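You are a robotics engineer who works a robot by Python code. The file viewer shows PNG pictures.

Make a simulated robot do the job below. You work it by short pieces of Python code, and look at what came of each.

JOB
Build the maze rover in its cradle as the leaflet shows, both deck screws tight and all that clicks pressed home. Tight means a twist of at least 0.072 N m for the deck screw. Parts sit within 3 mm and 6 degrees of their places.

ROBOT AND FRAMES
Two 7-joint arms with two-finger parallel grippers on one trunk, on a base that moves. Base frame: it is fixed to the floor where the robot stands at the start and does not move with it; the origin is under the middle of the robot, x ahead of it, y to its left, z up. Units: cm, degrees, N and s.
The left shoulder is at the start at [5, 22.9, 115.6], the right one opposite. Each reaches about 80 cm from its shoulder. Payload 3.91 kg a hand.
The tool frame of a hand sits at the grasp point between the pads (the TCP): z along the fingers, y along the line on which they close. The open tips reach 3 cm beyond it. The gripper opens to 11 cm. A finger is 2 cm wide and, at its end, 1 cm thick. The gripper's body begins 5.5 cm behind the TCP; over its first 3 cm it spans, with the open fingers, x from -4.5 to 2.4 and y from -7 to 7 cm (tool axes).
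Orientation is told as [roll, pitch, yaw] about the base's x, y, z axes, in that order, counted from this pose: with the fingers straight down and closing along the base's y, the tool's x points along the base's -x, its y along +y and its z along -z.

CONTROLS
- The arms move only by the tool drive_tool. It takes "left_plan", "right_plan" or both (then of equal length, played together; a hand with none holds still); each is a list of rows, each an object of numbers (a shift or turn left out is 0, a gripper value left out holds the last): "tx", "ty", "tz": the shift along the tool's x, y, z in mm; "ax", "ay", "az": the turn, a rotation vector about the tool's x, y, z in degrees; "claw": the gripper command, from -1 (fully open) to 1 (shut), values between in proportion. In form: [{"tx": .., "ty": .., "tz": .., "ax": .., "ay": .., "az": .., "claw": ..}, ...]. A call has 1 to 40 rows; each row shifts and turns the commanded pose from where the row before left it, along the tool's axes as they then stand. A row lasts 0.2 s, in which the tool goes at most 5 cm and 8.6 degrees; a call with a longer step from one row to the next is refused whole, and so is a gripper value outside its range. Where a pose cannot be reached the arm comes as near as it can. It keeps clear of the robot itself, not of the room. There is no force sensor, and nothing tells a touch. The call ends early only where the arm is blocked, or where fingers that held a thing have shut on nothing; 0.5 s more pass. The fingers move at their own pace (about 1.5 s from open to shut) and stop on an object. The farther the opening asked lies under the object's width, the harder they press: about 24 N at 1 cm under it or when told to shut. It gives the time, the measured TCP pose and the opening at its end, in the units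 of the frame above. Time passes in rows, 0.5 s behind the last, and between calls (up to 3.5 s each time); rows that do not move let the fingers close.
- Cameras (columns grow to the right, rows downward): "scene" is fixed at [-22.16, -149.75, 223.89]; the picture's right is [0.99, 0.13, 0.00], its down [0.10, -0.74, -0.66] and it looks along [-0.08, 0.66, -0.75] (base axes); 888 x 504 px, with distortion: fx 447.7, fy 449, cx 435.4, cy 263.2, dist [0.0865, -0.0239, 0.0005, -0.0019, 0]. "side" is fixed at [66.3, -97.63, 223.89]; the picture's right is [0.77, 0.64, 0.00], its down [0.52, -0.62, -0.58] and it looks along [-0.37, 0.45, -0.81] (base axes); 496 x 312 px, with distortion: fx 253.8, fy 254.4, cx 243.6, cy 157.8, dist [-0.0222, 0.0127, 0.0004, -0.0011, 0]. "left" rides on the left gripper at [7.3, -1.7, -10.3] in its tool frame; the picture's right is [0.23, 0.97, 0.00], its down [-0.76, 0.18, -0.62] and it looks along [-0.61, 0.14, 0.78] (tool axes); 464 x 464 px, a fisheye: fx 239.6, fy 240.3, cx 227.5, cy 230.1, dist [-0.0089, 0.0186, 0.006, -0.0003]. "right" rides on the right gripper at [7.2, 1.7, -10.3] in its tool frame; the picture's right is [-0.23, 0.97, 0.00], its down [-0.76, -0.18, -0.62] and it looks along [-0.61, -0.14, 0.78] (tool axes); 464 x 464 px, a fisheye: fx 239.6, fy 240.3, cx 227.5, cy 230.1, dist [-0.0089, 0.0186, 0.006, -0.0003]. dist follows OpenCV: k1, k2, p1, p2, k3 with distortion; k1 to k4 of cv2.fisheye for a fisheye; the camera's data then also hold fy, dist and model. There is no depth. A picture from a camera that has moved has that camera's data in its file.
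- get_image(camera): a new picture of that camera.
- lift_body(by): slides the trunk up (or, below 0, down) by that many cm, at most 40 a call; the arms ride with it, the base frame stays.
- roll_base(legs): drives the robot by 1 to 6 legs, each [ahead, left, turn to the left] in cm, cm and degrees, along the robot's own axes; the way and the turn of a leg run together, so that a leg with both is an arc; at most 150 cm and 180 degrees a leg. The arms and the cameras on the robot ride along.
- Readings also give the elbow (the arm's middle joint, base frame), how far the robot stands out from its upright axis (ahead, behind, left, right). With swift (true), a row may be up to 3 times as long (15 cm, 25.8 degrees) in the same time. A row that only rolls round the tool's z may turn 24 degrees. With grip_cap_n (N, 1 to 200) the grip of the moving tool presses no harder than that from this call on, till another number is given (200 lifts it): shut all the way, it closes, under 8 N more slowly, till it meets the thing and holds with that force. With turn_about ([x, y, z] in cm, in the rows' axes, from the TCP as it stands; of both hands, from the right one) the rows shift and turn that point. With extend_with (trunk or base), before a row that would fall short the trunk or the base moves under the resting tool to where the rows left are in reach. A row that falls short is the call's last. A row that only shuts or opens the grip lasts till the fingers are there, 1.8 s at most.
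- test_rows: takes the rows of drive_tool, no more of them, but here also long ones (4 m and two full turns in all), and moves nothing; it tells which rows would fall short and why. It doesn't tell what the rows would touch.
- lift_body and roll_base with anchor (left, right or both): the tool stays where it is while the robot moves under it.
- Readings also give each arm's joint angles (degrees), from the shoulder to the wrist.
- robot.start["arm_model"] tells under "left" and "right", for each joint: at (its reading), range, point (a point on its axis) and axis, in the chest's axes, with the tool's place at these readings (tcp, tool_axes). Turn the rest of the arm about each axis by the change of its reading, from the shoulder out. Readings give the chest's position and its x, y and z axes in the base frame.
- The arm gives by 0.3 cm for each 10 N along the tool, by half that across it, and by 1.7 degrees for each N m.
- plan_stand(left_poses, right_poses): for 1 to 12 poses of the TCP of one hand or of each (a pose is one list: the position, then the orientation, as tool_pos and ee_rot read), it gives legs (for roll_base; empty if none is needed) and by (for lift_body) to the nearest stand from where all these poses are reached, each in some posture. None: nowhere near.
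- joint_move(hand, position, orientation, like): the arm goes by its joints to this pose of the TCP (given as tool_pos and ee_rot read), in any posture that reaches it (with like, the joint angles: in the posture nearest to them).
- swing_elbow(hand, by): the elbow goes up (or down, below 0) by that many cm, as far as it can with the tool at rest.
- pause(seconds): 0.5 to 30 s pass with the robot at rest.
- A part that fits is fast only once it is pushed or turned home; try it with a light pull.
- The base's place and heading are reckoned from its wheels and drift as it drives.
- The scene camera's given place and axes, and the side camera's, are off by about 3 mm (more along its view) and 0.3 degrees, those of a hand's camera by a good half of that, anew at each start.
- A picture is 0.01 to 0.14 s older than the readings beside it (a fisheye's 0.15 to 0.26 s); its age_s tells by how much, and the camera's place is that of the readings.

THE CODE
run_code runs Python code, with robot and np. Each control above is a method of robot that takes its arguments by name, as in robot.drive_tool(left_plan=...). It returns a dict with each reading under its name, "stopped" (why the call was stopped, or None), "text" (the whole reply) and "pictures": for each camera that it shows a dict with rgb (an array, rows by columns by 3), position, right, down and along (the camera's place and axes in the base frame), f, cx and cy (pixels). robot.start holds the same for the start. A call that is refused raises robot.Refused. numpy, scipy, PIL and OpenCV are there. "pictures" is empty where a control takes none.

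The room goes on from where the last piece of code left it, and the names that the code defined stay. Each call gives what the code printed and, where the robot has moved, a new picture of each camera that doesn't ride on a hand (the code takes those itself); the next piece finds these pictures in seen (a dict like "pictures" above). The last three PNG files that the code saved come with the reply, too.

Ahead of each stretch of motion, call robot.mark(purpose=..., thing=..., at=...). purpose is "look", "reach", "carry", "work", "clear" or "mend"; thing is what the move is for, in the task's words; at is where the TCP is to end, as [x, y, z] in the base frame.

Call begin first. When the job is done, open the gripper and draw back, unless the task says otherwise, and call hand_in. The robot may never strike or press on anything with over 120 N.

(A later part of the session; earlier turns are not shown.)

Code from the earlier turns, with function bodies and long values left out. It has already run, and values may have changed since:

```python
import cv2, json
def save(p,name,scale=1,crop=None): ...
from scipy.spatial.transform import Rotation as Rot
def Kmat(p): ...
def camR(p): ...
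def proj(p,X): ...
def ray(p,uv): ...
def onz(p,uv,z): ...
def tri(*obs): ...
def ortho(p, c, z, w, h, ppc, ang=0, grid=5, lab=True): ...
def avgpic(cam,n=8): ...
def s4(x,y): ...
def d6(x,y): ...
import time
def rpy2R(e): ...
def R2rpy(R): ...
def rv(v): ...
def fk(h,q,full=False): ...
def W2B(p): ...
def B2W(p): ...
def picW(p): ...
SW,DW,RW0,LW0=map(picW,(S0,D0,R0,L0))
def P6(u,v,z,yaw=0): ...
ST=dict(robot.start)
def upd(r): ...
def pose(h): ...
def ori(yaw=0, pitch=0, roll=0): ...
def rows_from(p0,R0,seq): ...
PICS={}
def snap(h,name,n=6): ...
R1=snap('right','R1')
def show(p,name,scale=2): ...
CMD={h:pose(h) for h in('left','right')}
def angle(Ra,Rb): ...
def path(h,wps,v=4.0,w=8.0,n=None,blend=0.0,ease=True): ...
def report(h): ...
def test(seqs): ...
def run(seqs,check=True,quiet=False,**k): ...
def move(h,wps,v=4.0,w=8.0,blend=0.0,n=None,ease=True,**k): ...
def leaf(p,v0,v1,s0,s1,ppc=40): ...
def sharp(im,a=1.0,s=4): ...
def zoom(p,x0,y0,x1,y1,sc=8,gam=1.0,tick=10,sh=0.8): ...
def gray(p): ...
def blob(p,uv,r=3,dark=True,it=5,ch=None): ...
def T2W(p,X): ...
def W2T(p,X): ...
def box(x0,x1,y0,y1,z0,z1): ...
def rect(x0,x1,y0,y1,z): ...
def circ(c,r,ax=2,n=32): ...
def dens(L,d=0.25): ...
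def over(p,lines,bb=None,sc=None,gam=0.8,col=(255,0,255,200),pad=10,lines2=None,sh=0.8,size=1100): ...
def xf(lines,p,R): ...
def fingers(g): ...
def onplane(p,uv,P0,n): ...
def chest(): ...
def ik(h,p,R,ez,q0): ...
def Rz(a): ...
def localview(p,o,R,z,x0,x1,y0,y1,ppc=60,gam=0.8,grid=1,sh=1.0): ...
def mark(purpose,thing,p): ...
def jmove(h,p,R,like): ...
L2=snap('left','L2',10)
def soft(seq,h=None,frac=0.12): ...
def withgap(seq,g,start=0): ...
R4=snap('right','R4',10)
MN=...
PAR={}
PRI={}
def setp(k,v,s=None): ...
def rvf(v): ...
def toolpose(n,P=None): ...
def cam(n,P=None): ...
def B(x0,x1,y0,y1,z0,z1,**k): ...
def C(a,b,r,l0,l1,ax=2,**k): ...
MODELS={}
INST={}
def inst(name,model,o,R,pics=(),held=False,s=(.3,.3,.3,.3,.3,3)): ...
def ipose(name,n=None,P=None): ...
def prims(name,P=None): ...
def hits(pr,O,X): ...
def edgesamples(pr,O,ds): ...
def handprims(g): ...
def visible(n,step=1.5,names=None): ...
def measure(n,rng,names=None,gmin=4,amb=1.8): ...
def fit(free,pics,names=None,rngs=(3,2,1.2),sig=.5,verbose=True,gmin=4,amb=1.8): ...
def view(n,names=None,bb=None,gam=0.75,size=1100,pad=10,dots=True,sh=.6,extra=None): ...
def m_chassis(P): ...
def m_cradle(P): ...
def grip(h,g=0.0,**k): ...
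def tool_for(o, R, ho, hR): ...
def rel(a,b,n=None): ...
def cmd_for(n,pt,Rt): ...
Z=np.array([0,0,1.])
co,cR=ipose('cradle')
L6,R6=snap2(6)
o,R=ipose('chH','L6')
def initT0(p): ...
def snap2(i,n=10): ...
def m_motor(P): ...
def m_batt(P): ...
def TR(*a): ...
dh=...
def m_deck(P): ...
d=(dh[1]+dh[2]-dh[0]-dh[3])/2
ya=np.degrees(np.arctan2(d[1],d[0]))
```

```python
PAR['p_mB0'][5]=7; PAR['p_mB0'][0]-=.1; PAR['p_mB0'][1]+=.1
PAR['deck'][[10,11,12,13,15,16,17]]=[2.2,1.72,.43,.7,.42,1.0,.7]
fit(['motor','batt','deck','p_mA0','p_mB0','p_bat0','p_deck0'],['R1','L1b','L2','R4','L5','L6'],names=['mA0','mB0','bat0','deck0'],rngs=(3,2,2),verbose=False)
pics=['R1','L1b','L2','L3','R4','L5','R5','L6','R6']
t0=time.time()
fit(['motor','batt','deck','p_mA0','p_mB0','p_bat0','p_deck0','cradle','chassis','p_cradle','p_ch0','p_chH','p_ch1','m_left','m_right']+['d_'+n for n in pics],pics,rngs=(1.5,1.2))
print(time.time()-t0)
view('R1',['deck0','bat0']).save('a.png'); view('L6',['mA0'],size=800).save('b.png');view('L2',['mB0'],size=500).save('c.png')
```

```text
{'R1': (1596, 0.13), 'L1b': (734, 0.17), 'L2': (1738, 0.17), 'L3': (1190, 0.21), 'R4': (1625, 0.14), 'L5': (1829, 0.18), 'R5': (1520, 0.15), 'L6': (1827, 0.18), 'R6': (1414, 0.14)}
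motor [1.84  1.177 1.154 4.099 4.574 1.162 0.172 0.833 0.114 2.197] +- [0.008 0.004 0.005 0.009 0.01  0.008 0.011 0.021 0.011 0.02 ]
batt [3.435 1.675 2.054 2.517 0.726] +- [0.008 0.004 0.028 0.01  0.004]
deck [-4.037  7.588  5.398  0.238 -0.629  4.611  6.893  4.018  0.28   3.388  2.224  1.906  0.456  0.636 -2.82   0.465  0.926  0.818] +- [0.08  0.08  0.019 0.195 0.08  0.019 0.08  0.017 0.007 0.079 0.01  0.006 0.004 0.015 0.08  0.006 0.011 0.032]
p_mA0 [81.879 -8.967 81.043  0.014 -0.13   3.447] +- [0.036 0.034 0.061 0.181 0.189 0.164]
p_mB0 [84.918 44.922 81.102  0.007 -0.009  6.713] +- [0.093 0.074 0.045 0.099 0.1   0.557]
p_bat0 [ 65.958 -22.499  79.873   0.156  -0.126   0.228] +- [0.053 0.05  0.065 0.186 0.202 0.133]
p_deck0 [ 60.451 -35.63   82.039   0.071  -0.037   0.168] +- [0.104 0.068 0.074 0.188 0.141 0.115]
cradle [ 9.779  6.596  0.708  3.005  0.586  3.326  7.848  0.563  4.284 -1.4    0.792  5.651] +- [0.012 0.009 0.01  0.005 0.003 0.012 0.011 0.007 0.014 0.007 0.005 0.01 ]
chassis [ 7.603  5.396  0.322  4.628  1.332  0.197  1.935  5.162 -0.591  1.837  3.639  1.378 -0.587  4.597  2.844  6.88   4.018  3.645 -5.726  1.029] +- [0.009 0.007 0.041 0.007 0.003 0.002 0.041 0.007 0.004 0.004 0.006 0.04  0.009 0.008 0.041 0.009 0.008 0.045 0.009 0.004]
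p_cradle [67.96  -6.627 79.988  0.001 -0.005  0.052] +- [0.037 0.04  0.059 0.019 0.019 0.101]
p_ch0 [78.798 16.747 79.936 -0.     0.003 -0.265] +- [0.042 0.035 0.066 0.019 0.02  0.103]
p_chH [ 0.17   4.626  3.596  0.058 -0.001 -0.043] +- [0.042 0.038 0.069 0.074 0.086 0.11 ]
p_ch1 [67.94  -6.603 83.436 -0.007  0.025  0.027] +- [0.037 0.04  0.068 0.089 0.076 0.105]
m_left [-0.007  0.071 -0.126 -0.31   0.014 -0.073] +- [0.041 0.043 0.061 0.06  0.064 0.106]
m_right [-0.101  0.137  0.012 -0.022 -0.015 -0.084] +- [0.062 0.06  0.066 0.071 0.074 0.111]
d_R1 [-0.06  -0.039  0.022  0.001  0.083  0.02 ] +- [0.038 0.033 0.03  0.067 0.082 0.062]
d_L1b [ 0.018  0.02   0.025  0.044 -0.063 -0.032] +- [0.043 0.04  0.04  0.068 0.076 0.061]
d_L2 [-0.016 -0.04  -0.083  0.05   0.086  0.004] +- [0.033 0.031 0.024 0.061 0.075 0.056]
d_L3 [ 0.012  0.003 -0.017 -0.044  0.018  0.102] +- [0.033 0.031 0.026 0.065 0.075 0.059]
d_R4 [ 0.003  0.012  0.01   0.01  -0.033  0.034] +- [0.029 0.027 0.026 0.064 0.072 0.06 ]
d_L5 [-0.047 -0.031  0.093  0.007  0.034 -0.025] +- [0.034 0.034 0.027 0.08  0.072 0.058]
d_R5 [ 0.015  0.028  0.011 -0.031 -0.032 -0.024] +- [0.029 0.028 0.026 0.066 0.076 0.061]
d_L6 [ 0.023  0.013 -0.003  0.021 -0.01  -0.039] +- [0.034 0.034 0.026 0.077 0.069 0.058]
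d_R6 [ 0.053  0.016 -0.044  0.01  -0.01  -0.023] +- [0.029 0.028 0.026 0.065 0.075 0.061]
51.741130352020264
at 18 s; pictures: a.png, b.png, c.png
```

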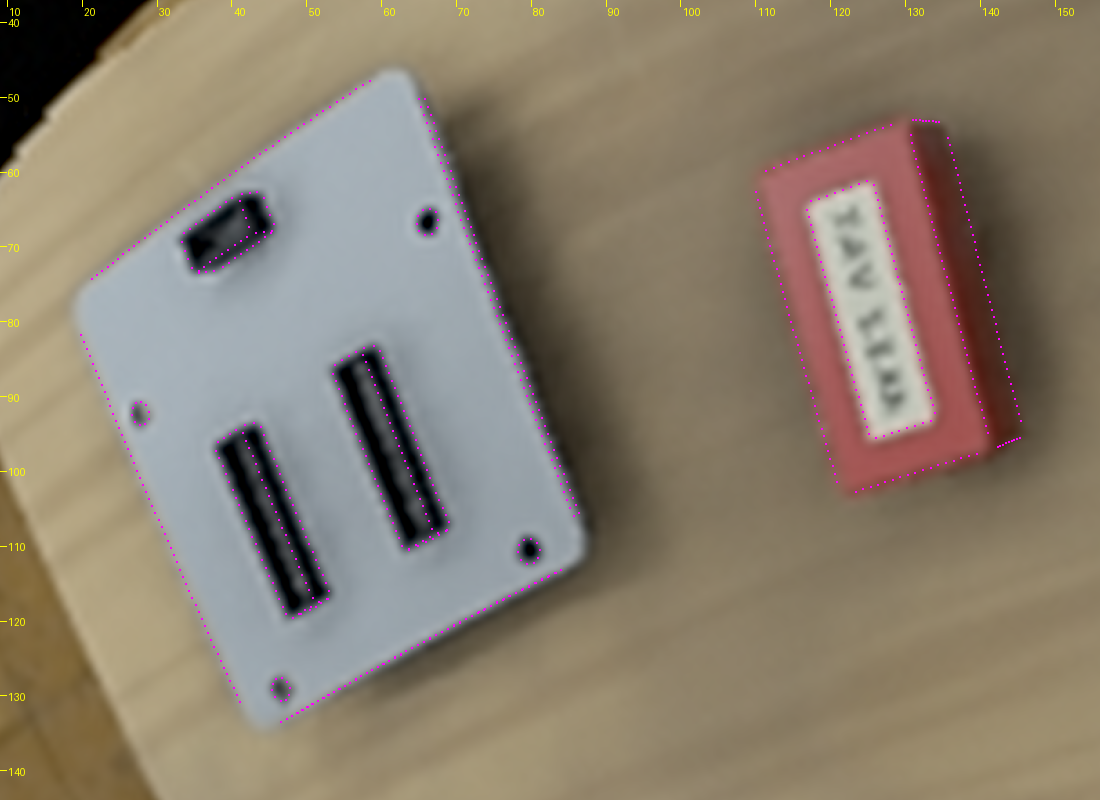

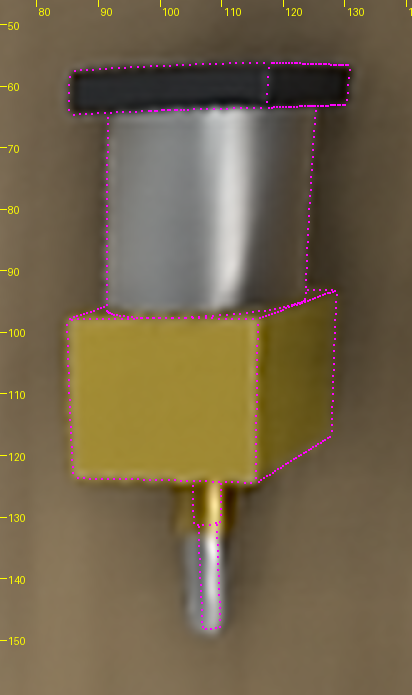

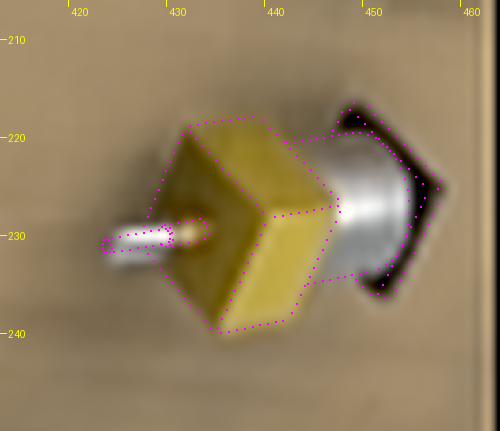

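```python
def m_motor(P):
    lg,hg,rc,lc,lp,hp=P['motor'][:6]
    return [B(-lg,0,-hg,hg,-hg,hg),C(0,0,rc,-lc,-lg,0),B(-lp,-lc,-hp,hp,-hp,hp),C(0,0,.4,0,.9,0,noedge=1),C(0,0,.25,.9,2.25,0,noedge=1)]
MODELS['motor']=m_motor; setp('motor',PAR['motor'][:6],.05)
a=TR(('L1b',(144,211.5)),('L2',(217,231.5))); b=TR(('L1b',(299,254.5)),('L2',(432,269)))
print(tri((SW,s4(410,70)),(DW,d6(763,68))), tri((SW,s4(215,258)),(DW,d6(514,188))))
o,R=ipose('mB0'); gB=o+R@[-2.66,0,0]; gB[2]=83.62; yB=np.degrees(np.arctan2(R[1,0],R[0,0]))+180; print(gB,yB)
o,R=ipose('bat0'); gb=o.copy(); gb[2]=83.6; yb=np.degrees(np.arctan2(R[1,0],R[0,0])); print(gb,yb)
p0=CMD['left'][0]
sl=[(p0,CMD['left'][1],4.2)]+soft(path('left',[(p0+[0,0,4.5],None),(p0+[0,5,7],None),(gB+[-2,-6,8],ori(yB)),(gB+[0,0,4],ori(yB))],v=4.5,blend=.6))
print(len(sl),test({'left':sl}))
```

```text
[89.27 11.9  79.99] [[-0.0, 0.1], [0.0, -0.1]]
[94.07 53.28 80.75] [[-0.0, 0.1], [0.0, -0.2]]
(array([108.38,  49.84, 108.67]), [[0.1, 0.8], [0.2, -0.6]]) (array([93.39, 51.41, 83.42]), [[0.3, 1.5], [0.2, -1.1]])
[84.29 47.51 83.62] 103.71300583336193
[ 65.96 -22.5   83.6 ] -4.472163320028879
18 every row is in reach
at 18 s; pictures: scene, side
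```

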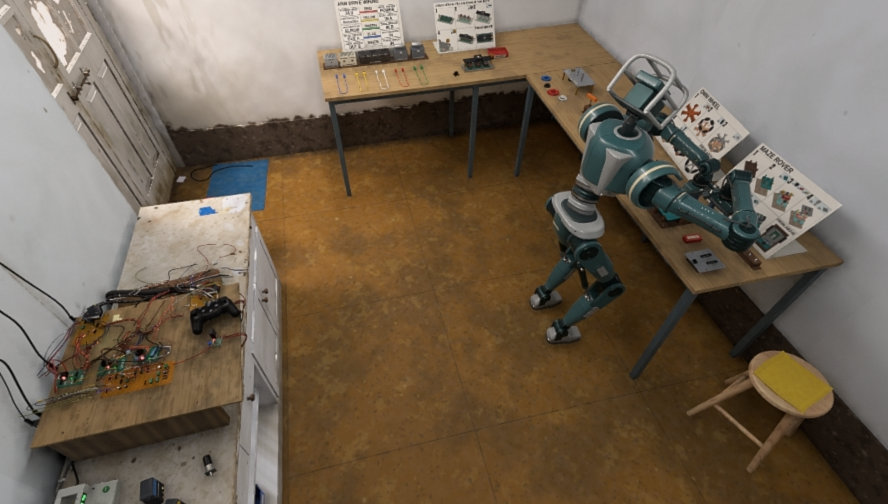

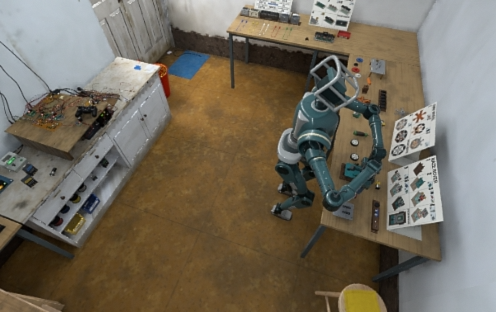

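```python
def hold(h,n,g=None): return [(CMD[h][0],CMD[h][1],g)]*n
def padfront(h,seq,n): return hold(h,n-len(seq))+seq if len(seq)<n else seq
sr=withgap(soft(path('right',[(gb+[0,0,4],ori(yb)),(gb,ori(yb))],v=2,blend=.6)),5.0)
mark('reach','the far motor and the battery',gB)
run({'left':sl,'right':padfront('right',sr,len(sl))})
L7,R7=snap2(7)
for k in('cradle','ch1','bat0','deck0','mA0'): INST[k]['pics']+=['R7']
INST['mB0']['pics']+=['L7']
fit(['d_R7','d_L7','p_mB0','p_bat0'],['R7','L7'],rngs=(3,3,2,1.2))
show(L7,'l.png'); view('R7').save('a.png'); view('L7',size=700).save('b.png')
```

```text
t=22.6 left at [84.21 47.44 87.74] rpy [  0.2  -0.2 103.4] err [-0.08 -0.06  0.12] rot [ 0.15  0.24 -0.31] gap 4.24 q [80.1, 54.1, -90.7, 55.6, -90.1, 79.7, -74.3] elbow [ 54.66  46.6  112.33] chest z 115.76
t=22.6 right at [ 66.01 -22.51  83.64] rpy [-0.4  0.2 -4.3] err [ 0.06 -0.01  0.04] rot [-0.38  0.23  0.17] gap 5.01 q [70.0, 56.7, -92.8, 119.4, -109.4, 79.0, -111.4] elbow [ 51.93 -47.71 109.05] chest z 115.76
{'R7': (1575, 0.23), 'L7': (197, 0.26)}
d_R7 [-0.014 -0.027 -0.17   0.336  0.104  0.148] +- [0.004 0.005 0.003 0.025 0.047 0.018]
d_L7 [ 0.002 -0.002  0.04   0.017  0.039 -0.002] +- [0.05  0.05  0.039 0.115 0.117 0.12 ]
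p_mB0 [84.816 44.833 81.08  -0.022 -0.029  6.924] +- [0.053 0.053 0.039 0.097 0.099 0.227]
p_bat0 [ 65.886 -22.459  79.971   0.566  -0.24    0.12 ] +- [0.01  0.006 0.016 0.161 0.163 0.077]
at 23 s; pictures: scene, side, l.png, a.png, b.png
```

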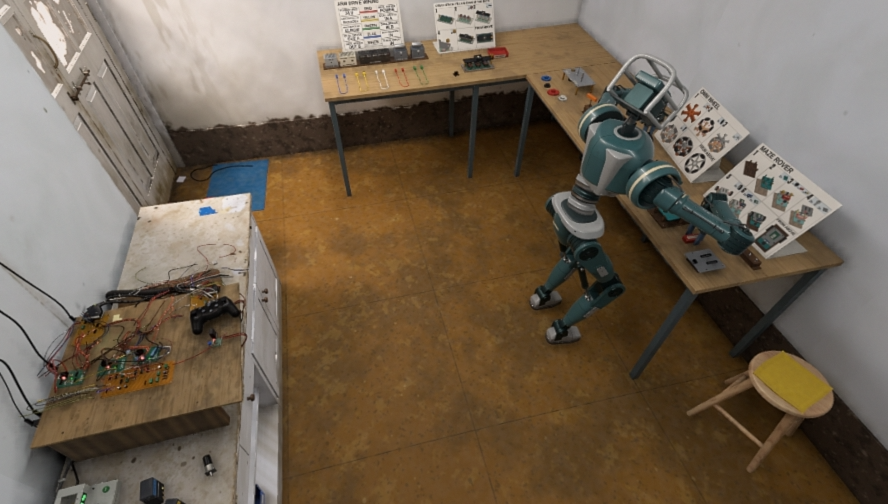

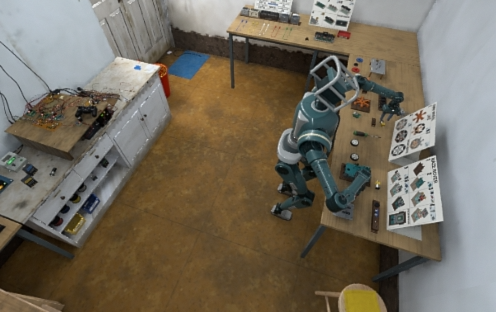

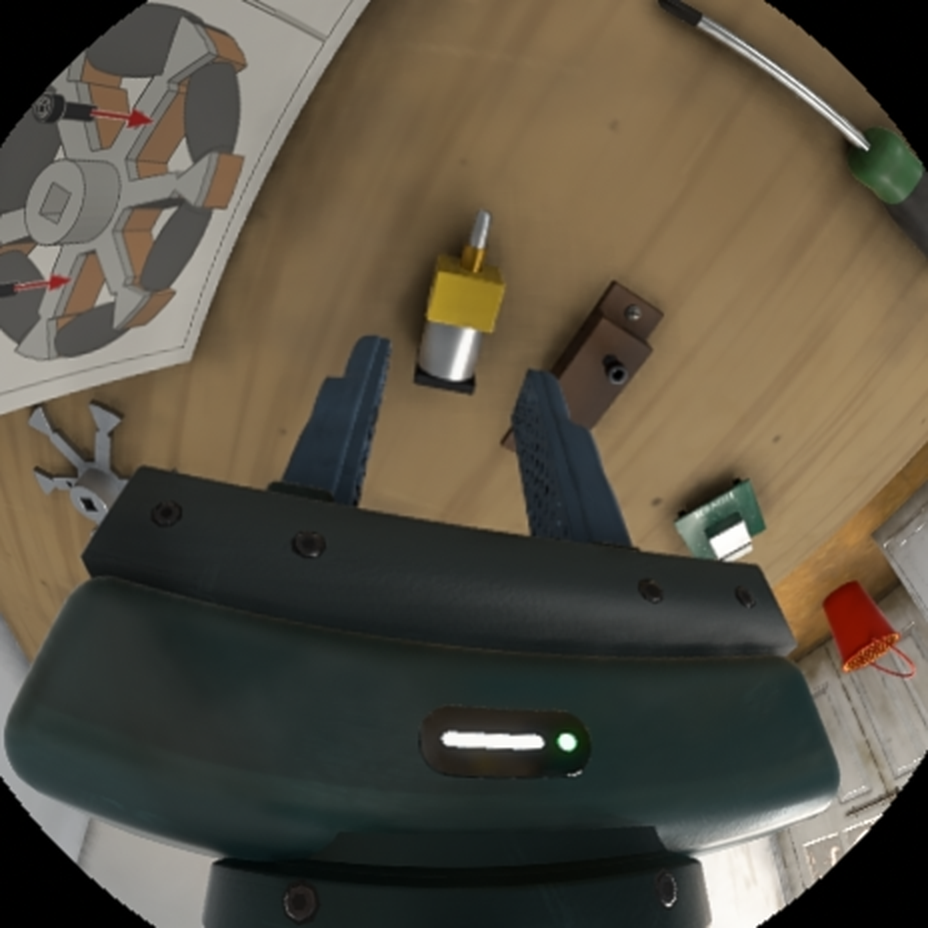

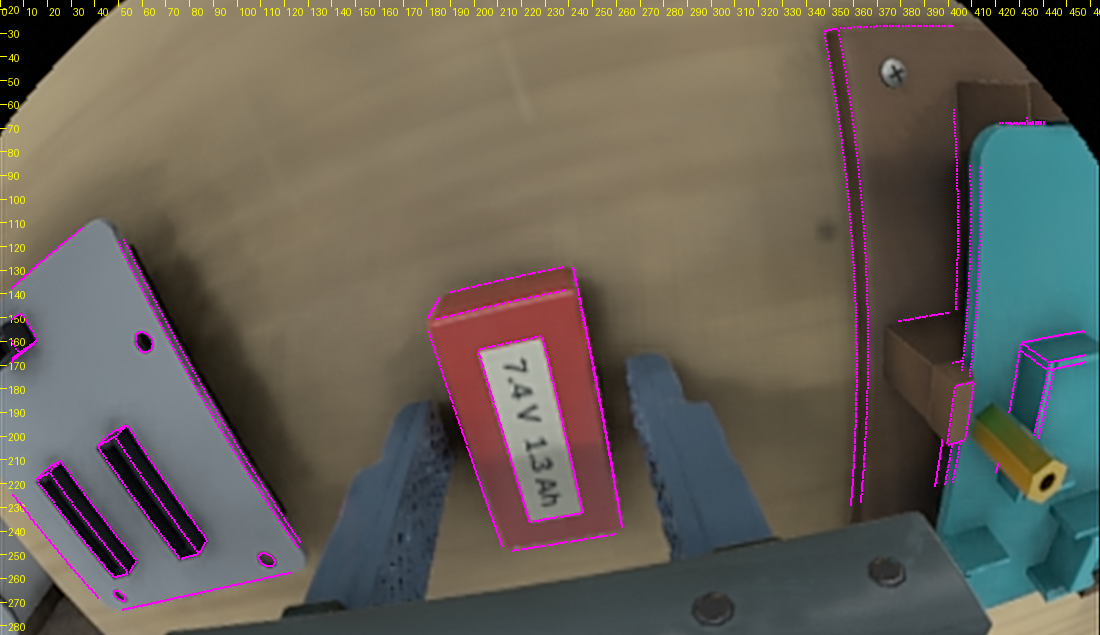

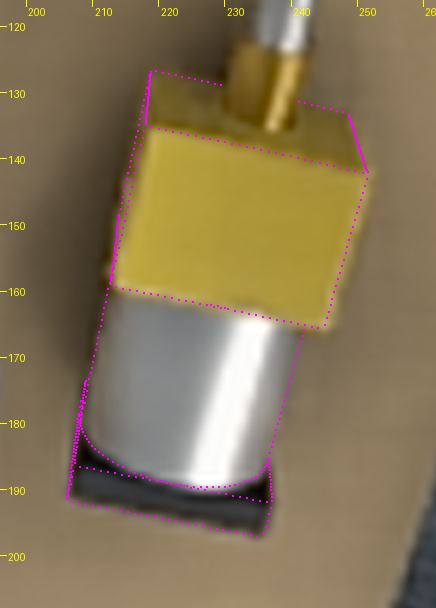

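```python
DS=[.07]*3+[.16]*3
for k in PRI:
    if k.startswith('d_'): PRI[k]=(np.zeros(6),np.array(DS))
_snap2=snap2
def snap2(i,n=10):
    r=_snap2(i,n)
    for k in(f'L{i}',f'R{i}'): setp('d_'+k,np.zeros(6),DS)
    return r
def see(pics,*names):
    for k in names:
        for n in pics.split():
            if n not in INST[k]['pics']: INST[k]['pics'].append(n)
def yawof(R): return np.degrees(np.arctan2(R[1,0],R[0,0]))
def inhand(name,n,tp=None,tR=None):
    o,R=ipose(name)
    if tp is None: tp,tR=toolpose(n)
    return tR.T@(o-tp),tR.T@R
o,R=ipose('mB0'); gB=o+R@[-2.66,0,0]; gB[2]=83.62; yB=yawof(R)+180
pcB,RcB=cmd_for('L7',gB,ori(yB)); hB=inhand('mB0',None,gB,ori(yB))
hb=inhand('bat0','R7'); hb[0][1]=0; print(hb,hB)
ko,kR=ipose('ch1'); yk=yawof(kR)
pt,Rt=tool_for(ko+kR@[-.59,0,.32],Rz(yk-90),*hb); Rt=ori(yk-90); print(pt)
run({'left':soft(path('left',[(pcB,RcB)],v=1.8)),'right':hold('right',4,0)})
print('gap',ST['right_finger_gap'])
mark('carry','the battery',pt)
p0=CMD['right'][0]
sr=soft(path('right',[(p0+[0,0,3],None),(p0+[0,4,7.7],ori(-25)),(pt+[0,-1.5,4],Rt),(pt+[0,0,3.2],Rt),(pt+[0,0,1.7],Rt)],v=3,blend=.5))
p1=CMD['left'][0]
sl=hold('left',4,0)+soft(path('left',[(p1+[0,0,4],None),(p1+[-2,-4,7.5],None),([73,17,92],ori(yk+90))],v=4.5,blend=.6))
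print(len(sr),len(sl))
run({'left':sl,'right':sr})
L8,R8=snap2(8)
inst('batH','batt',*hb,['R8'],held=True,s=(.3,.3,.3,2,2,2)); inst('mBH','motor',*hB,['L8'],held=True,s=(.3,.3,.3,2,2,2)); see('R8','cradle','ch1','mA0')
fit(['d_R8','p_batH','p_mBH'],['R8','L8'],rngs=(3,3,2,1.2)); print(rel('batH','ch1','R8'))
show(L8,'l.png'); view('R8').save('a.png'); view('L8',size=700,pad=30).save('b.png')
```

```text
(array([0.09, 0.  , 3.51]), array([[-1.  , -0.01,  0.01],
       [-0.01,  1.  , -0.01],
       [-0.01, -0.01, -1.  ]])) (array([ 2.66, -0.  ,  2.54]), array([[ 1., -0., -0.],
       [-0., -1.,  0.],
       [-0., -0., -1.]]))
[67.39 -6.72 87.27]
t=23.8 left at [84.44 47.33 83.55] rpy [ -0.1   0.2 104.4] err [ 0.2  -0.16  0.11] rot [-0.01  0.09  0.21] gap 4.24 q [75.3, 51.8, -90.6, 51.6, -89.4, 74.6, -75.2] elbow [ 55.27  45.72 110.23] chest z 115.76
t=23.8 right at [ 66.02 -22.52  83.66] rpy [-0.4  0.2 -4.3] err [ 0.06 -0.02  0.06] rot [-0.38  0.23  0.17] gap 3.33 q [70.0, 56.7, -92.8, 119.4, -109.4, 79.0, -111.4] elbow [ 51.76 -47.81 109.37] chest z 115.76
gap 3.33
16 15
t=27.4 left at [73.07 16.99 91.94] rpy [-0.1  0.3 89.3] err [ 0.07 -0.01 -0.06] rot [-0.3  -0.1  -0.04] gap 2.32 q [84.8, 45.3, -92.3, 108.9, -95.3, 85.2, -26.2] elbow [ 58.17  43.29 113.44] chest z 115.8
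t=27.4 right at [67.39 -6.75 88.92] rpy [ -0.1  -0.1 -90.6] err [ 0.   -0.03 -0.05] rot [-0.1   0.1   0.06] gap 3.33 q [72.6, 28.2, -85.3, 111.7, -105.5, 92.3, -7.5] elbow [ 61.23 -36.01 107.46] chest z 115.8
{'R8': (1992, 0.29), 'L8': (230, 0.23)}
d_R8 [-0.192  0.007 -0.151  0.276 -0.009  0.089] +- [0.004 0.005 0.005 0.043 0.03  0.017]
p_batH [ 0.107  0.179  3.586 -4.173  1.347  0.234] +- [0.012 0.013 0.02  0.363 0.201 0.099]
p_mBH [ 2.608  0.057  2.44   1.732 -0.495  0.638] +- [0.013 0.007 0.025 0.286 0.229 0.139]
(array([-0.41, -0.08,  1.95]), array([  4.56,  -2.94, -90.47]))
at 27 s; pictures: scene, side, l.png, a.png, b.png
```

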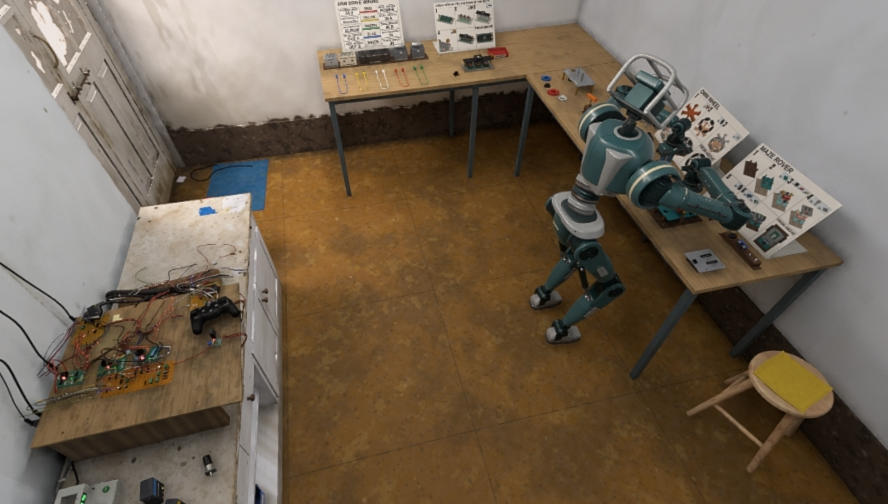

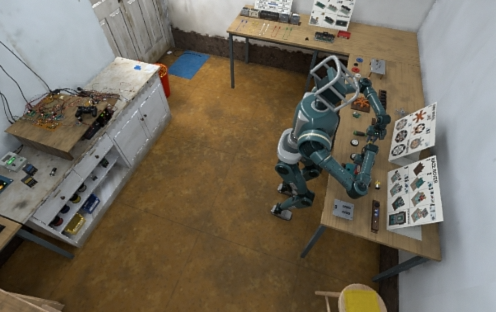

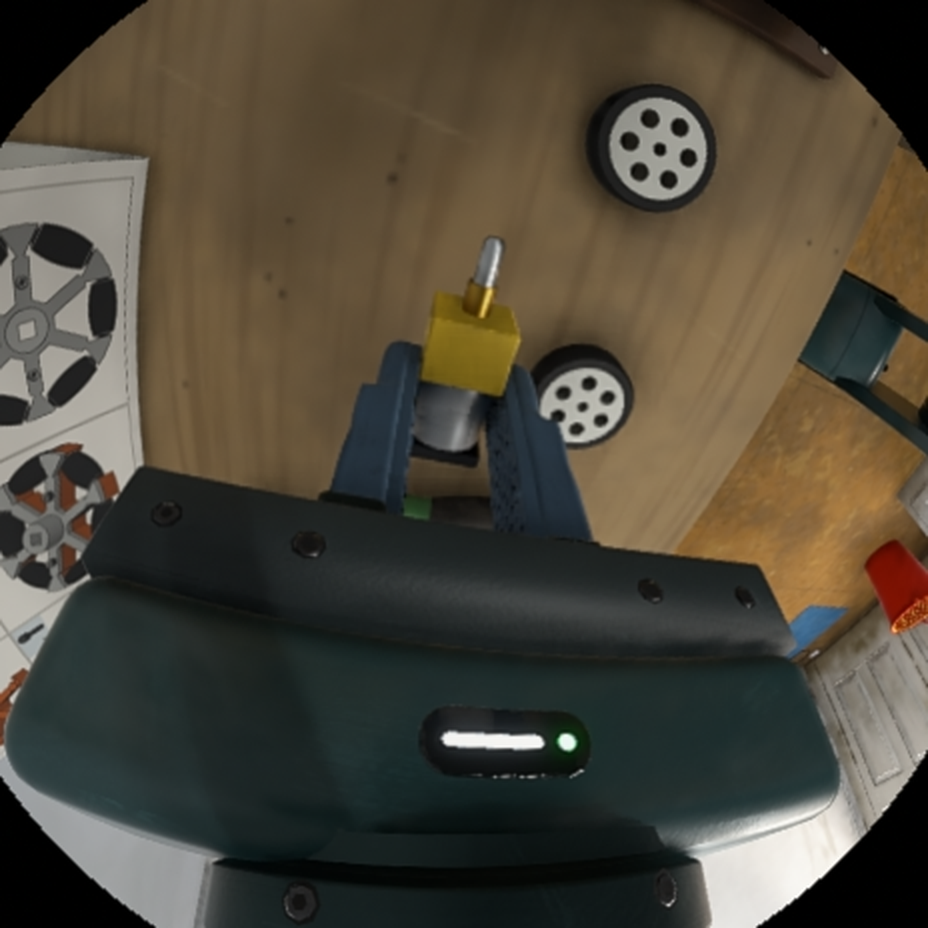

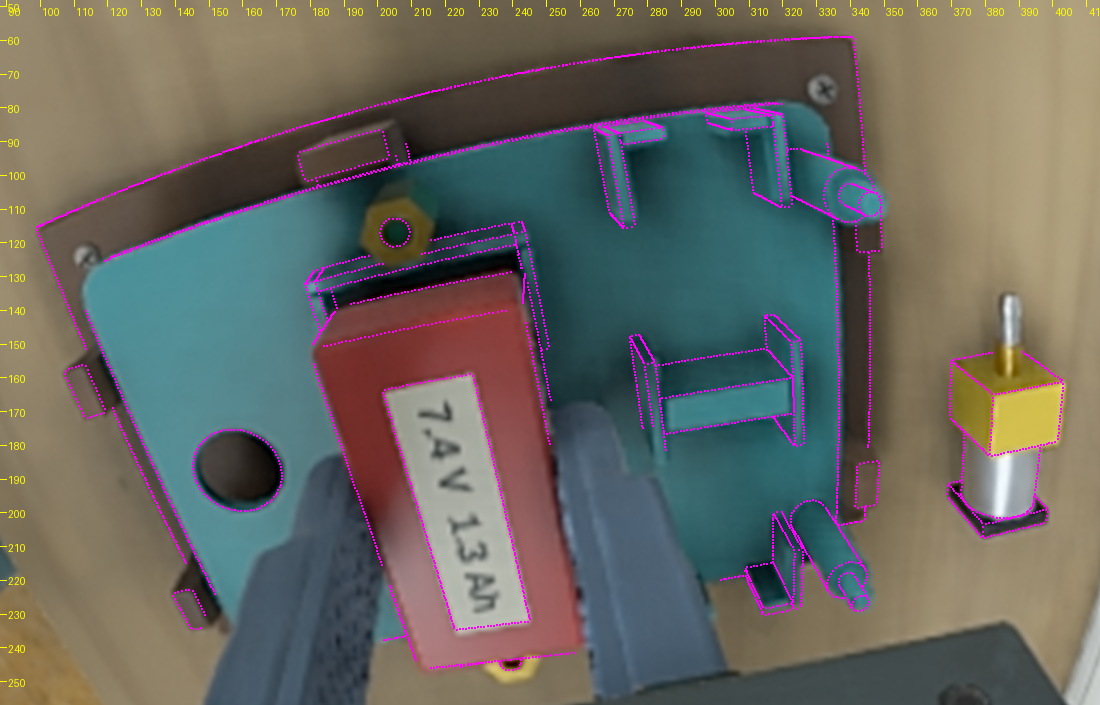

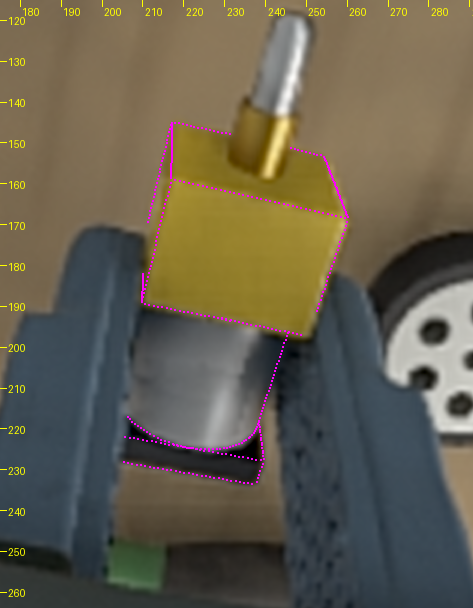

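```python
RH=np.diag([-1.,1,-1])
inst('batH','batt',[.1,0,3.55],RH,['R8'],held=True,s=(.3,.05,.2,.2,.6,.2))
inst('mBH','motor',[2.6,0,2.46],np.diag([1.,-1,-1]),['L8'],held=True,s=(.3,.05,.2,.6,.6,.4))
INST['ch1']['pics']=['L6','R6']
inst('ch2','chassis',*ipose('ch1'),['R7','R8'],s=(.1,.1,.1,.2,.2,.5))
PRI['p_bat0'][1][3:5]=.05
pics=['R1','L1b','L2','L3','R4','L5','R5','L6','R6','R7','R8','L7','L8']
fit(['motor','batt','deck','p_mA0','p_mB0','p_bat0','p_deck0','cradle','chassis','p_cradle','p_ch0','p_chH','p_ch1','p_ch2','p_batH','p_mBH','m_left','m_right']+['d_'+n for n in pics],pics,rngs=(2,1.2))
print(rel('batH','ch2','R8'))
view('R8').save('a.png')
```

```text
{'R1': (1562, 0.14), 'L1b': (708, 0.16), 'L2': (1725, 0.18), 'L3': (1184, 0.21), 'R4': (1581, 0.14), 'L5': (1841, 0.17), 'R5': (1537, 0.16), 'L6': (1787, 0.18), 'R6': (1435, 0.14), 'R7': (1590, 0.16), 'R8': (1915, 0.23), 'L7': (194, 0.25), 'L8': (218, 0.25)}
motor [1.85  1.179 1.15  4.093 4.564 1.156] +- [0.006 0.003 0.004 0.007 0.008 0.005]
batt [3.446 1.682 2.075 2.51  0.717] +- [0.007 0.003 0.02  0.007 0.002]
deck [-4.004  7.573  5.389  0.298 -0.616  4.592  6.881  3.995  0.282  3.38   2.21   1.895  0.448  0.684 -2.795  0.464  0.913  0.841] +- [0.079 0.079 0.013 0.008 0.079 0.014 0.08  0.014 0.005 0.079 0.007 0.005 0.003 0.007 0.079 0.005 0.01  0.026]
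p_mA0 [81.903 -8.985 81.072 -0.218 -0.29   3.278] +- [0.033 0.03  0.049 0.143 0.178 0.132]
p_mB0 [84.838 44.833 81.107  0.005 -0.038  6.764] +- [0.058 0.055 0.042 0.096 0.098 0.251]
p_bat0 [ 66.017 -22.527  79.912   0.038  -0.026   0.11 ] +- [0.04  0.034 0.052 0.048 0.048 0.09 ]
p_deck0 [ 60.53  -35.595  82.176   0.026   0.134   0.276] +- [0.092 0.047 0.056 0.113 0.1   0.08 ]
cradle [ 9.768  6.584  0.688  2.999  0.585  3.316  7.84   0.56   4.277 -1.396  0.793  5.641] +- [0.01  0.007 0.008 0.004 0.003 0.011 0.009 0.005 0.011 0.006 0.004 0.008]
chassis [ 7.59   5.388  0.359  4.61   1.33   0.196  1.918  5.152 -0.59   1.839  3.633  1.394 -0.584  4.595  2.861  6.875  4.013  3.663 -5.713  1.026] +- [0.008 0.006 0.009 0.006 0.002 0.002 0.012 0.006 0.004 0.003 0.005 0.01  0.007 0.007 0.014 0.008 0.006 0.021 0.008 0.003]
p_cradle [67.985 -6.673 80.031 -0.002 -0.004  0.155] +- [0.031 0.028 0.047 0.019 0.019 0.065]
p_ch0 [78.77  16.673 79.932 -0.007  0.006 -0.14 ] +- [0.033 0.033 0.046 0.019 0.02  0.067]
p_chH [ 0.197  4.571  3.599  0.084  0.091 -0.175] +- [0.035 0.031 0.05  0.084 0.094 0.091]
p_ch1 [67.969 -6.65  83.449 -0.097 -0.034  0.171] +- [0.031 0.028 0.047 0.087 0.072 0.072]
p_ch2 [68.038 -6.625 83.426  0.212  0.05   0.163] +- [0.031 0.028 0.047 0.096 0.066 0.073]
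p_batH [ 0.022 -0.006  3.698 -0.373  0.74   0.48 ] +- [0.045 0.033 0.06  0.175 0.228 0.109]
p_mBH [ 2.641 -0.011  2.394  0.701 -0.597  0.175] +- [0.037 0.03  0.056 0.305 0.235 0.171]
m_left [ 0.001  0.015 -0.124 -0.319  0.    -0.172] +- [0.038 0.035 0.051 0.073 0.075 0.086]
m_right [-0.165  0.103  0.051  0.052  0.017 -0.238] +- [0.046 0.037 0.054 0.069 0.072 0.082]
d_R1 [-0.076 -0.021  0.058  0.021  0.091 -0.052] +- [0.043 0.032 0.033 0.071 0.094 0.063]
d_L1b [ 0.02  -0.027 -0.01   0.015 -0.04  -0.036] +- [0.054 0.05  0.045 0.082 0.093 0.075]
d_L2 [-0.013 -0.061 -0.092  0.032  0.095  0.008] +- [0.038 0.035 0.03  0.074 0.087 0.07 ]
d_L3 [ 0.014 -0.023 -0.016 -0.027 -0.04   0.117] +- [0.038 0.035 0.032 0.077 0.087 0.073]
d_R4 [ 0.024  0.038  0.06   0.025 -0.054 -0.006] +- [0.033 0.031 0.029 0.069 0.077 0.063]
d_L5 [-0.08  -0.045  0.108 -0.01  -0.    -0.019] +- [0.036 0.037 0.033 0.093 0.084 0.072]
d_R5 [ 0.03   0.048  0.062 -0.002 -0.067 -0.059] +- [0.034 0.031 0.03  0.072 0.084 0.064]
d_L6 [-0.003 -0.003  0.012  0.019 -0.02  -0.025] +- [0.036 0.036 0.033 0.09  0.081 0.072]
d_R6 [ 0.081  0.035  0.006  0.043 -0.    -0.057] +- [0.034 0.031 0.03  0.071 0.083 0.063]
d_R7 [ 0.026 -0.017 -0.094  0.232  0.105 -0.012] +- [0.031 0.029 0.031 0.074 0.083 0.065]
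d_R8 [-0.073  0.047 -0.12  -0.007  0.12  -0.047] +- [0.041 0.046 0.031 0.088 0.081 0.067]
d_L7 [-0.005  0.012  0.037  0.009  0.079  0.003] +- [0.058 0.056 0.049 0.148 0.153 0.155]
d_L8 [-0. -0.  0. -0. -0.  0.] +- [0.07 0.07 0.07 0.16 0.16 0.16]
(array([-0.58, -0.11,  1.88]), array([  0.54,   0.12, -90.61]))
at 27 s; pictures: a.png
```

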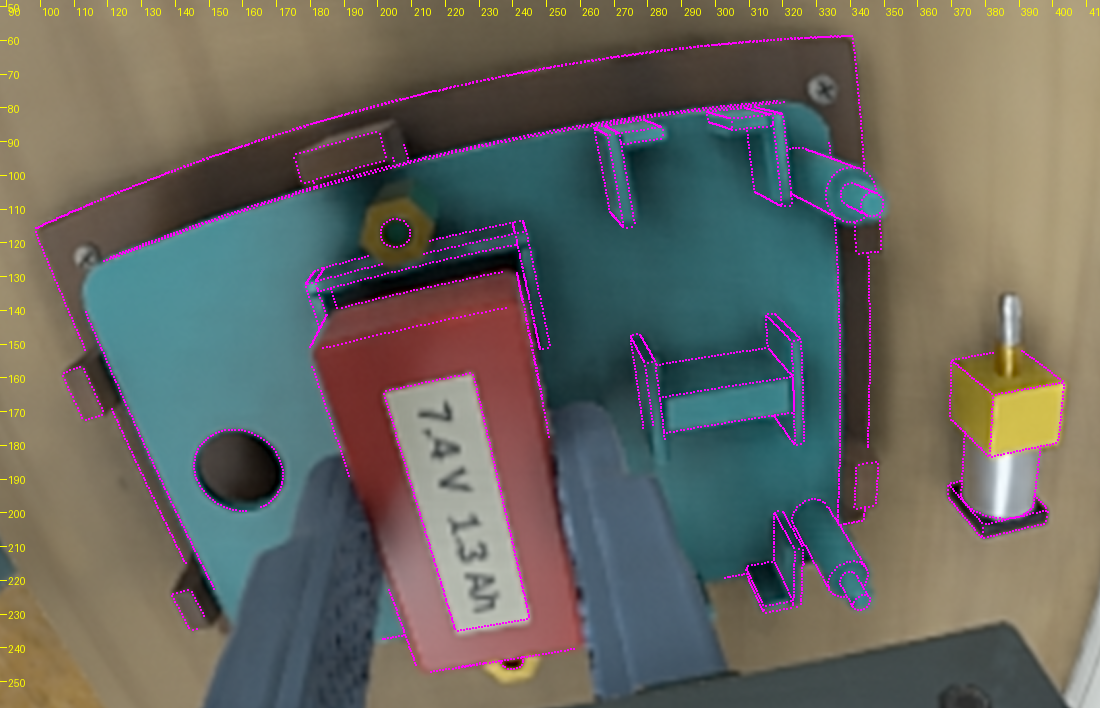

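```python
ko,kR=ipose('ch2'); yk=yawof(kR)
ho,hR=ipose('batH'); hR=rv(PAR['p_batH'][3:]*.5)@RH
pt,Rt=tool_for(ko+kR@[-.59,0,.33],Rz(yk-90),ho,hR); pc,Rc=cmd_for('R8',pt,Rt); print(pc-CMD['right'][0],R2rpy(Rc))
mark('work','the battery',pt)
run({'right':[(pc+Z*d,Rc) for d in (1.3,.9,.5,.15,-.15,-.4,-.48)]})
L9,R9=snap2(9); see('R9','cradle','mA0','batH')
inst('ch3','chassis',*ipose('ch2'),['R9'],s=(.1,.1,.1,.2,.2,.5))
fit(['d_R9','p_batH','p_ch3'],['R9'],rngs=(3,3,2,1.2)); print(rel('batH','ch3','R9'))
view('R9',dots=False).save('a.png')
```

```text
[-0.01  0.14 -1.55] [ -0.    -0.26 -90.29]
t=28.9 right at [67.57 -6.7  87.44] rpy [ -0.3   0.1 -90.5] err [ 0.19 -0.12  0.5 ] rot [ 0.36  0.29 -0.21] gap 3.33 q [71.1, 27.9, -86.4, 110.5, -107.2, 90.8, -8.2] elbow [ 60.98 -36.18 106.35] chest z 115.58
{'R9': (1930, 0.25)}
d_R9 [-0.052  0.031  0.055 -0.081 -0.028 -0.046] +- [0.009 0.007 0.006 0.057 0.043 0.021]
p_batH [ 0.038  0.008  3.598 -0.346 -0.259  0.307] +- [0.021 0.007 0.026 0.168 0.27  0.088]
p_ch3 [68.035 -6.656 83.434 -0.213 -0.086  0.025] +- [0.007 0.005 0.008 0.087 0.067 0.04 ]
(array([-0.53,  0.04,  0.47]), array([ -0.11,  -0.28, -90.39]))
at 29 s; pictures: scene, side, a.png
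```

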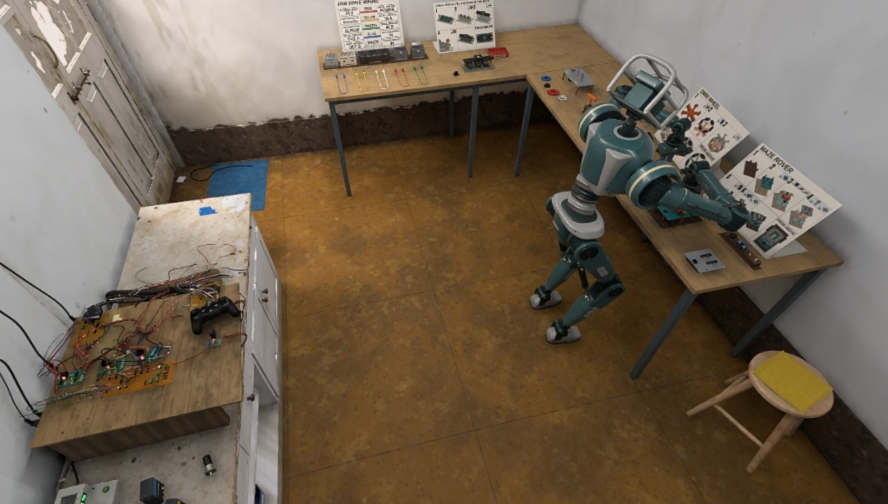

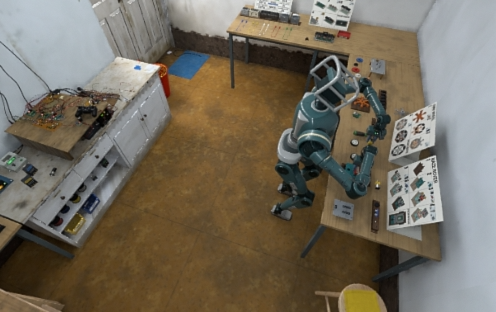

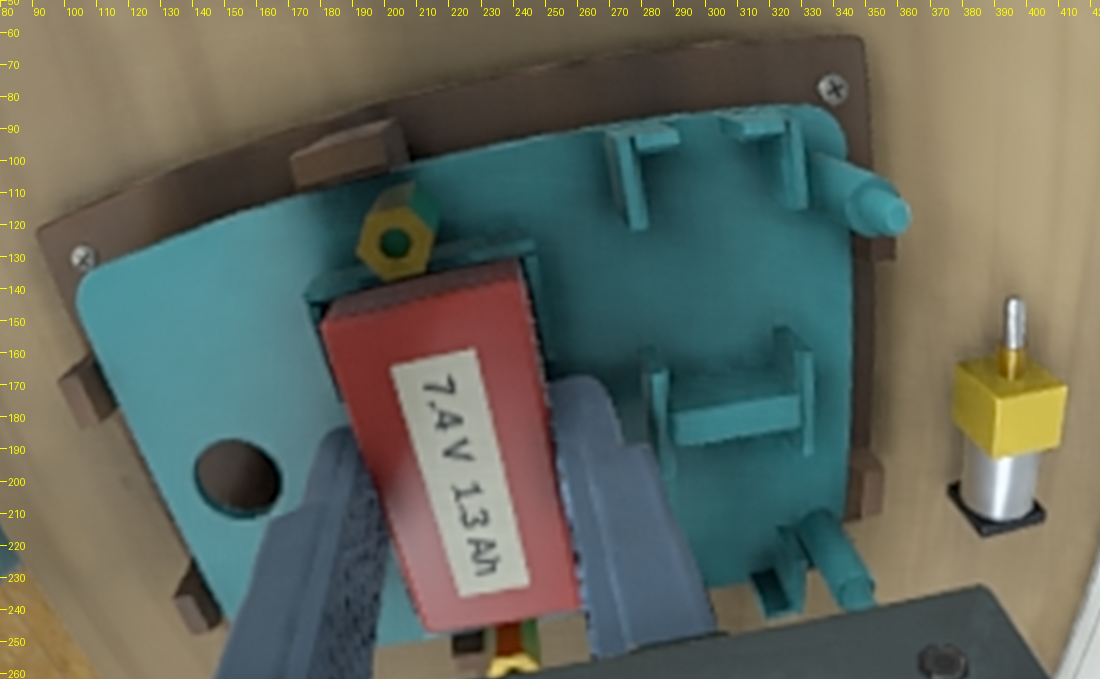

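```python
run({'right':[(pc+Z*d,Rc) for d in (0,.3,.35)]})
L10,R10=snap2(10); see('R10','cradle','mA0','batH')
inst('ch4','chassis',*ipose('ch3'),['R10'],s=(.1,.1,.3,1,1,.5))
fit(['d_R10','p_ch4'],['R10'],rngs=(3,3,2,1.2)); print(rel('batH','ch4','R10'))
view('R10',dots=False).save('a.png')
```

```text
t=29.6 right at [67.37 -6.59 87.77] rpy [ -0.2  -0.1 -90.5] err [-0.01 -0.    0.  ] rot [ 0.16  0.2  -0.21] gap 3.33 q [71.4, 27.9, -86.2, 110.9, -107.0, 91.2, -7.8] elbow [ 61.11 -35.84 106.49] chest z 115.54
{'R10': (1977, 0.25)}
d_R10 [ 0.009 -0.024 -0.161 -0.055  0.037 -0.069] +- [0.009 0.007 0.006 0.059 0.044 0.02 ]
p_ch4 [68.015 -6.648 83.439 -0.016  0.061 -0.099] +- [0.006 0.005 0.008 0.103 0.067 0.039]
(array([-0.61,  0.06,  0.57]), array([ -0.15,  -0.4 , -90.32]))
at 30 s; pictures: scene, side, a.png
```

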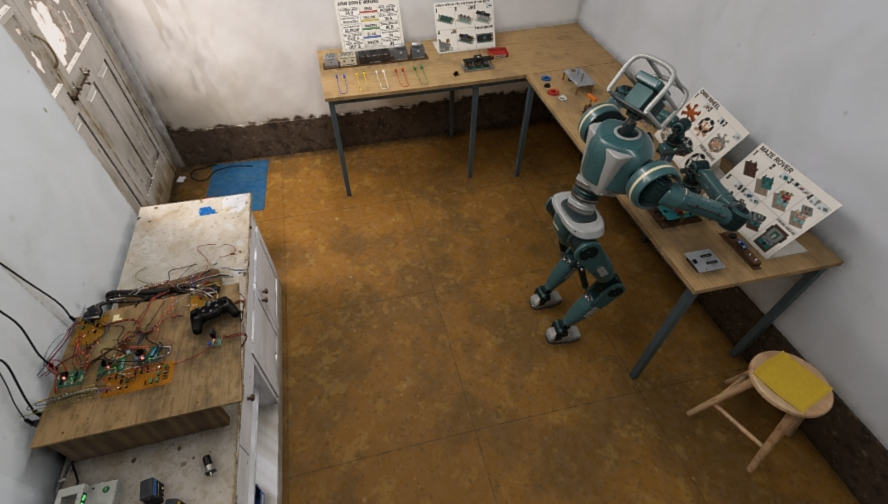

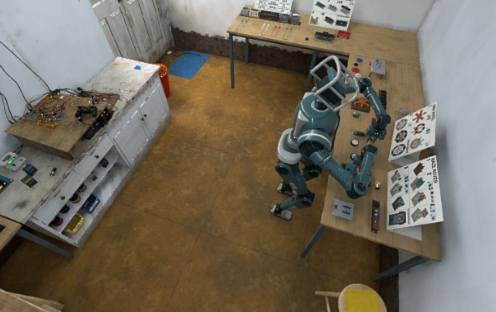

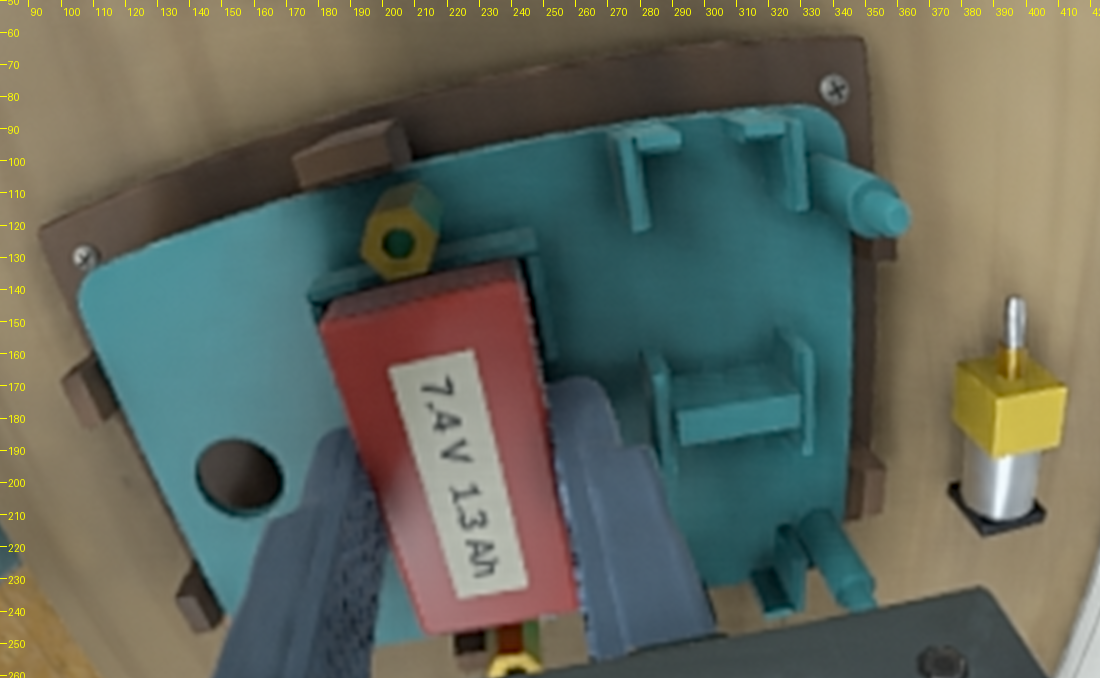

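```python
L11,R11=snap2(11); see('R11','cradle','mA0','batH','ch4')
fit(['d_R11','p_ch4'],['R11'],rngs=(3,3,2,1.2)); print(rel('batH','ch4','R11'))
def shift(a,b,x0,y0,x1,y1):
    A=gray(PICS[a])[y0:y1,x0:x1]; Bm=gray(PICS[b]); W=np.array([[1,0,x0],[0,1,y0]],np.float32)
    cc,W=cv2.findTransformECC(A,Bm,W,cv2.MOTION_TRANSLATION,(3,100,1e-6),None,1); return np.round(W[:,2]-[x0,y0],2),round(cc,3)
for n in('R8','R10','R11'): print(n,'label',shift('R9',n,200,155,245,240))
for n in('R10','R11'): print(n,'screw',shift('R9',n,330,70,346,84),shift('R9',n,100,124,112,134),'hole',shift('R9',n,135,183,170,215),'motor',shift('R9',n,372,138,415,220),'so',shift('R9',n,190,115,214,135))
print(R10['position'],R11['position'],R11['age_s'])
```

```text
{'R11': (1973, 0.25)}
d_R11 [ 0.009 -0.024 -0.161 -0.05   0.036 -0.07 ] +- [0.009 0.007 0.006 0.06  0.044 0.021]
p_ch4 [68.015 -6.65  83.439 -0.009  0.063 -0.102] +- [0.006 0.005 0.008 0.104 0.067 0.04 ]
(array([-0.61,  0.06,  0.57]), array([ -0.15,  -0.41, -90.32]))
R8 label (array([-0.02, -0.01]), 0.998)
R10 label (array([0.02, 0.01]), 0.999)
R11 label (array([0.02, 0.01]), 0.999)
R10 screw (array([0.72, 0.03]), 0.983) (array([ 1.34, -0.36]), 0.978) hole (array([ 1.18, -0.81]), 0.995) motor (array([ 0.22, -0.6 ]), 0.996) so (array([ 1.71, -0.25]), 0.965)
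R11 screw (array([0.71, 0.05]), 0.983) (array([ 1.32, -0.35]), 0.978) hole (array([ 1.17, -0.82]), 0.995) motor (array([ 0.21, -0.6 ]), 0.996) so (array([ 1.69, -0.25]), 0.965)
[69.29  0.6  97.97] [69.29  0.6  97.97] 0.181
at 30 s; pictures: none, as the robot has not moved
```

```python
PAR['p_batH']=np.array([.03,0,3.66,0,.3,.3])
run({'right':[(pc+[-.03,0,0]+Z*d,Rc) for d in (-.1,-.55,-.8,-.82)]})
L12,R12=snap2(12); see('R12','cradle','mA0','batH','ch4')
fit(['d_R12'],['R12'],rngs=(3,3,2,1.2)); print(rel('batH','ch4','R12'),rel('batH','ch3','R9'))
```

```text
t=30.5 right at [67.43 -6.57 87.45] rpy [ -0.1   0.2 -90.5] err [0.08 0.02 0.85] rot [ 0.46  0.09 -0.21] gap 3.33 q [71.0, 27.9, -86.4, 110.5, -107.2, 90.8, -8.2] elbow [ 61.07 -36.17 106.71] chest z 115.58
{'R12': (1929, 0.27)}
d_R12 [ 0.005 -0.024  0.047 -0.012  0.113 -0.039] +- [0.003 0.004 0.004 0.037 0.024 0.016]
(array([-0.58,  0.07,  0.4 ]), array([  0.21,   0.54, -90.26])) (array([-0.54,  0.03,  0.41]), array([  0.06,   0.44, -90.39]))
at 31 s; pictures: scene, side
```

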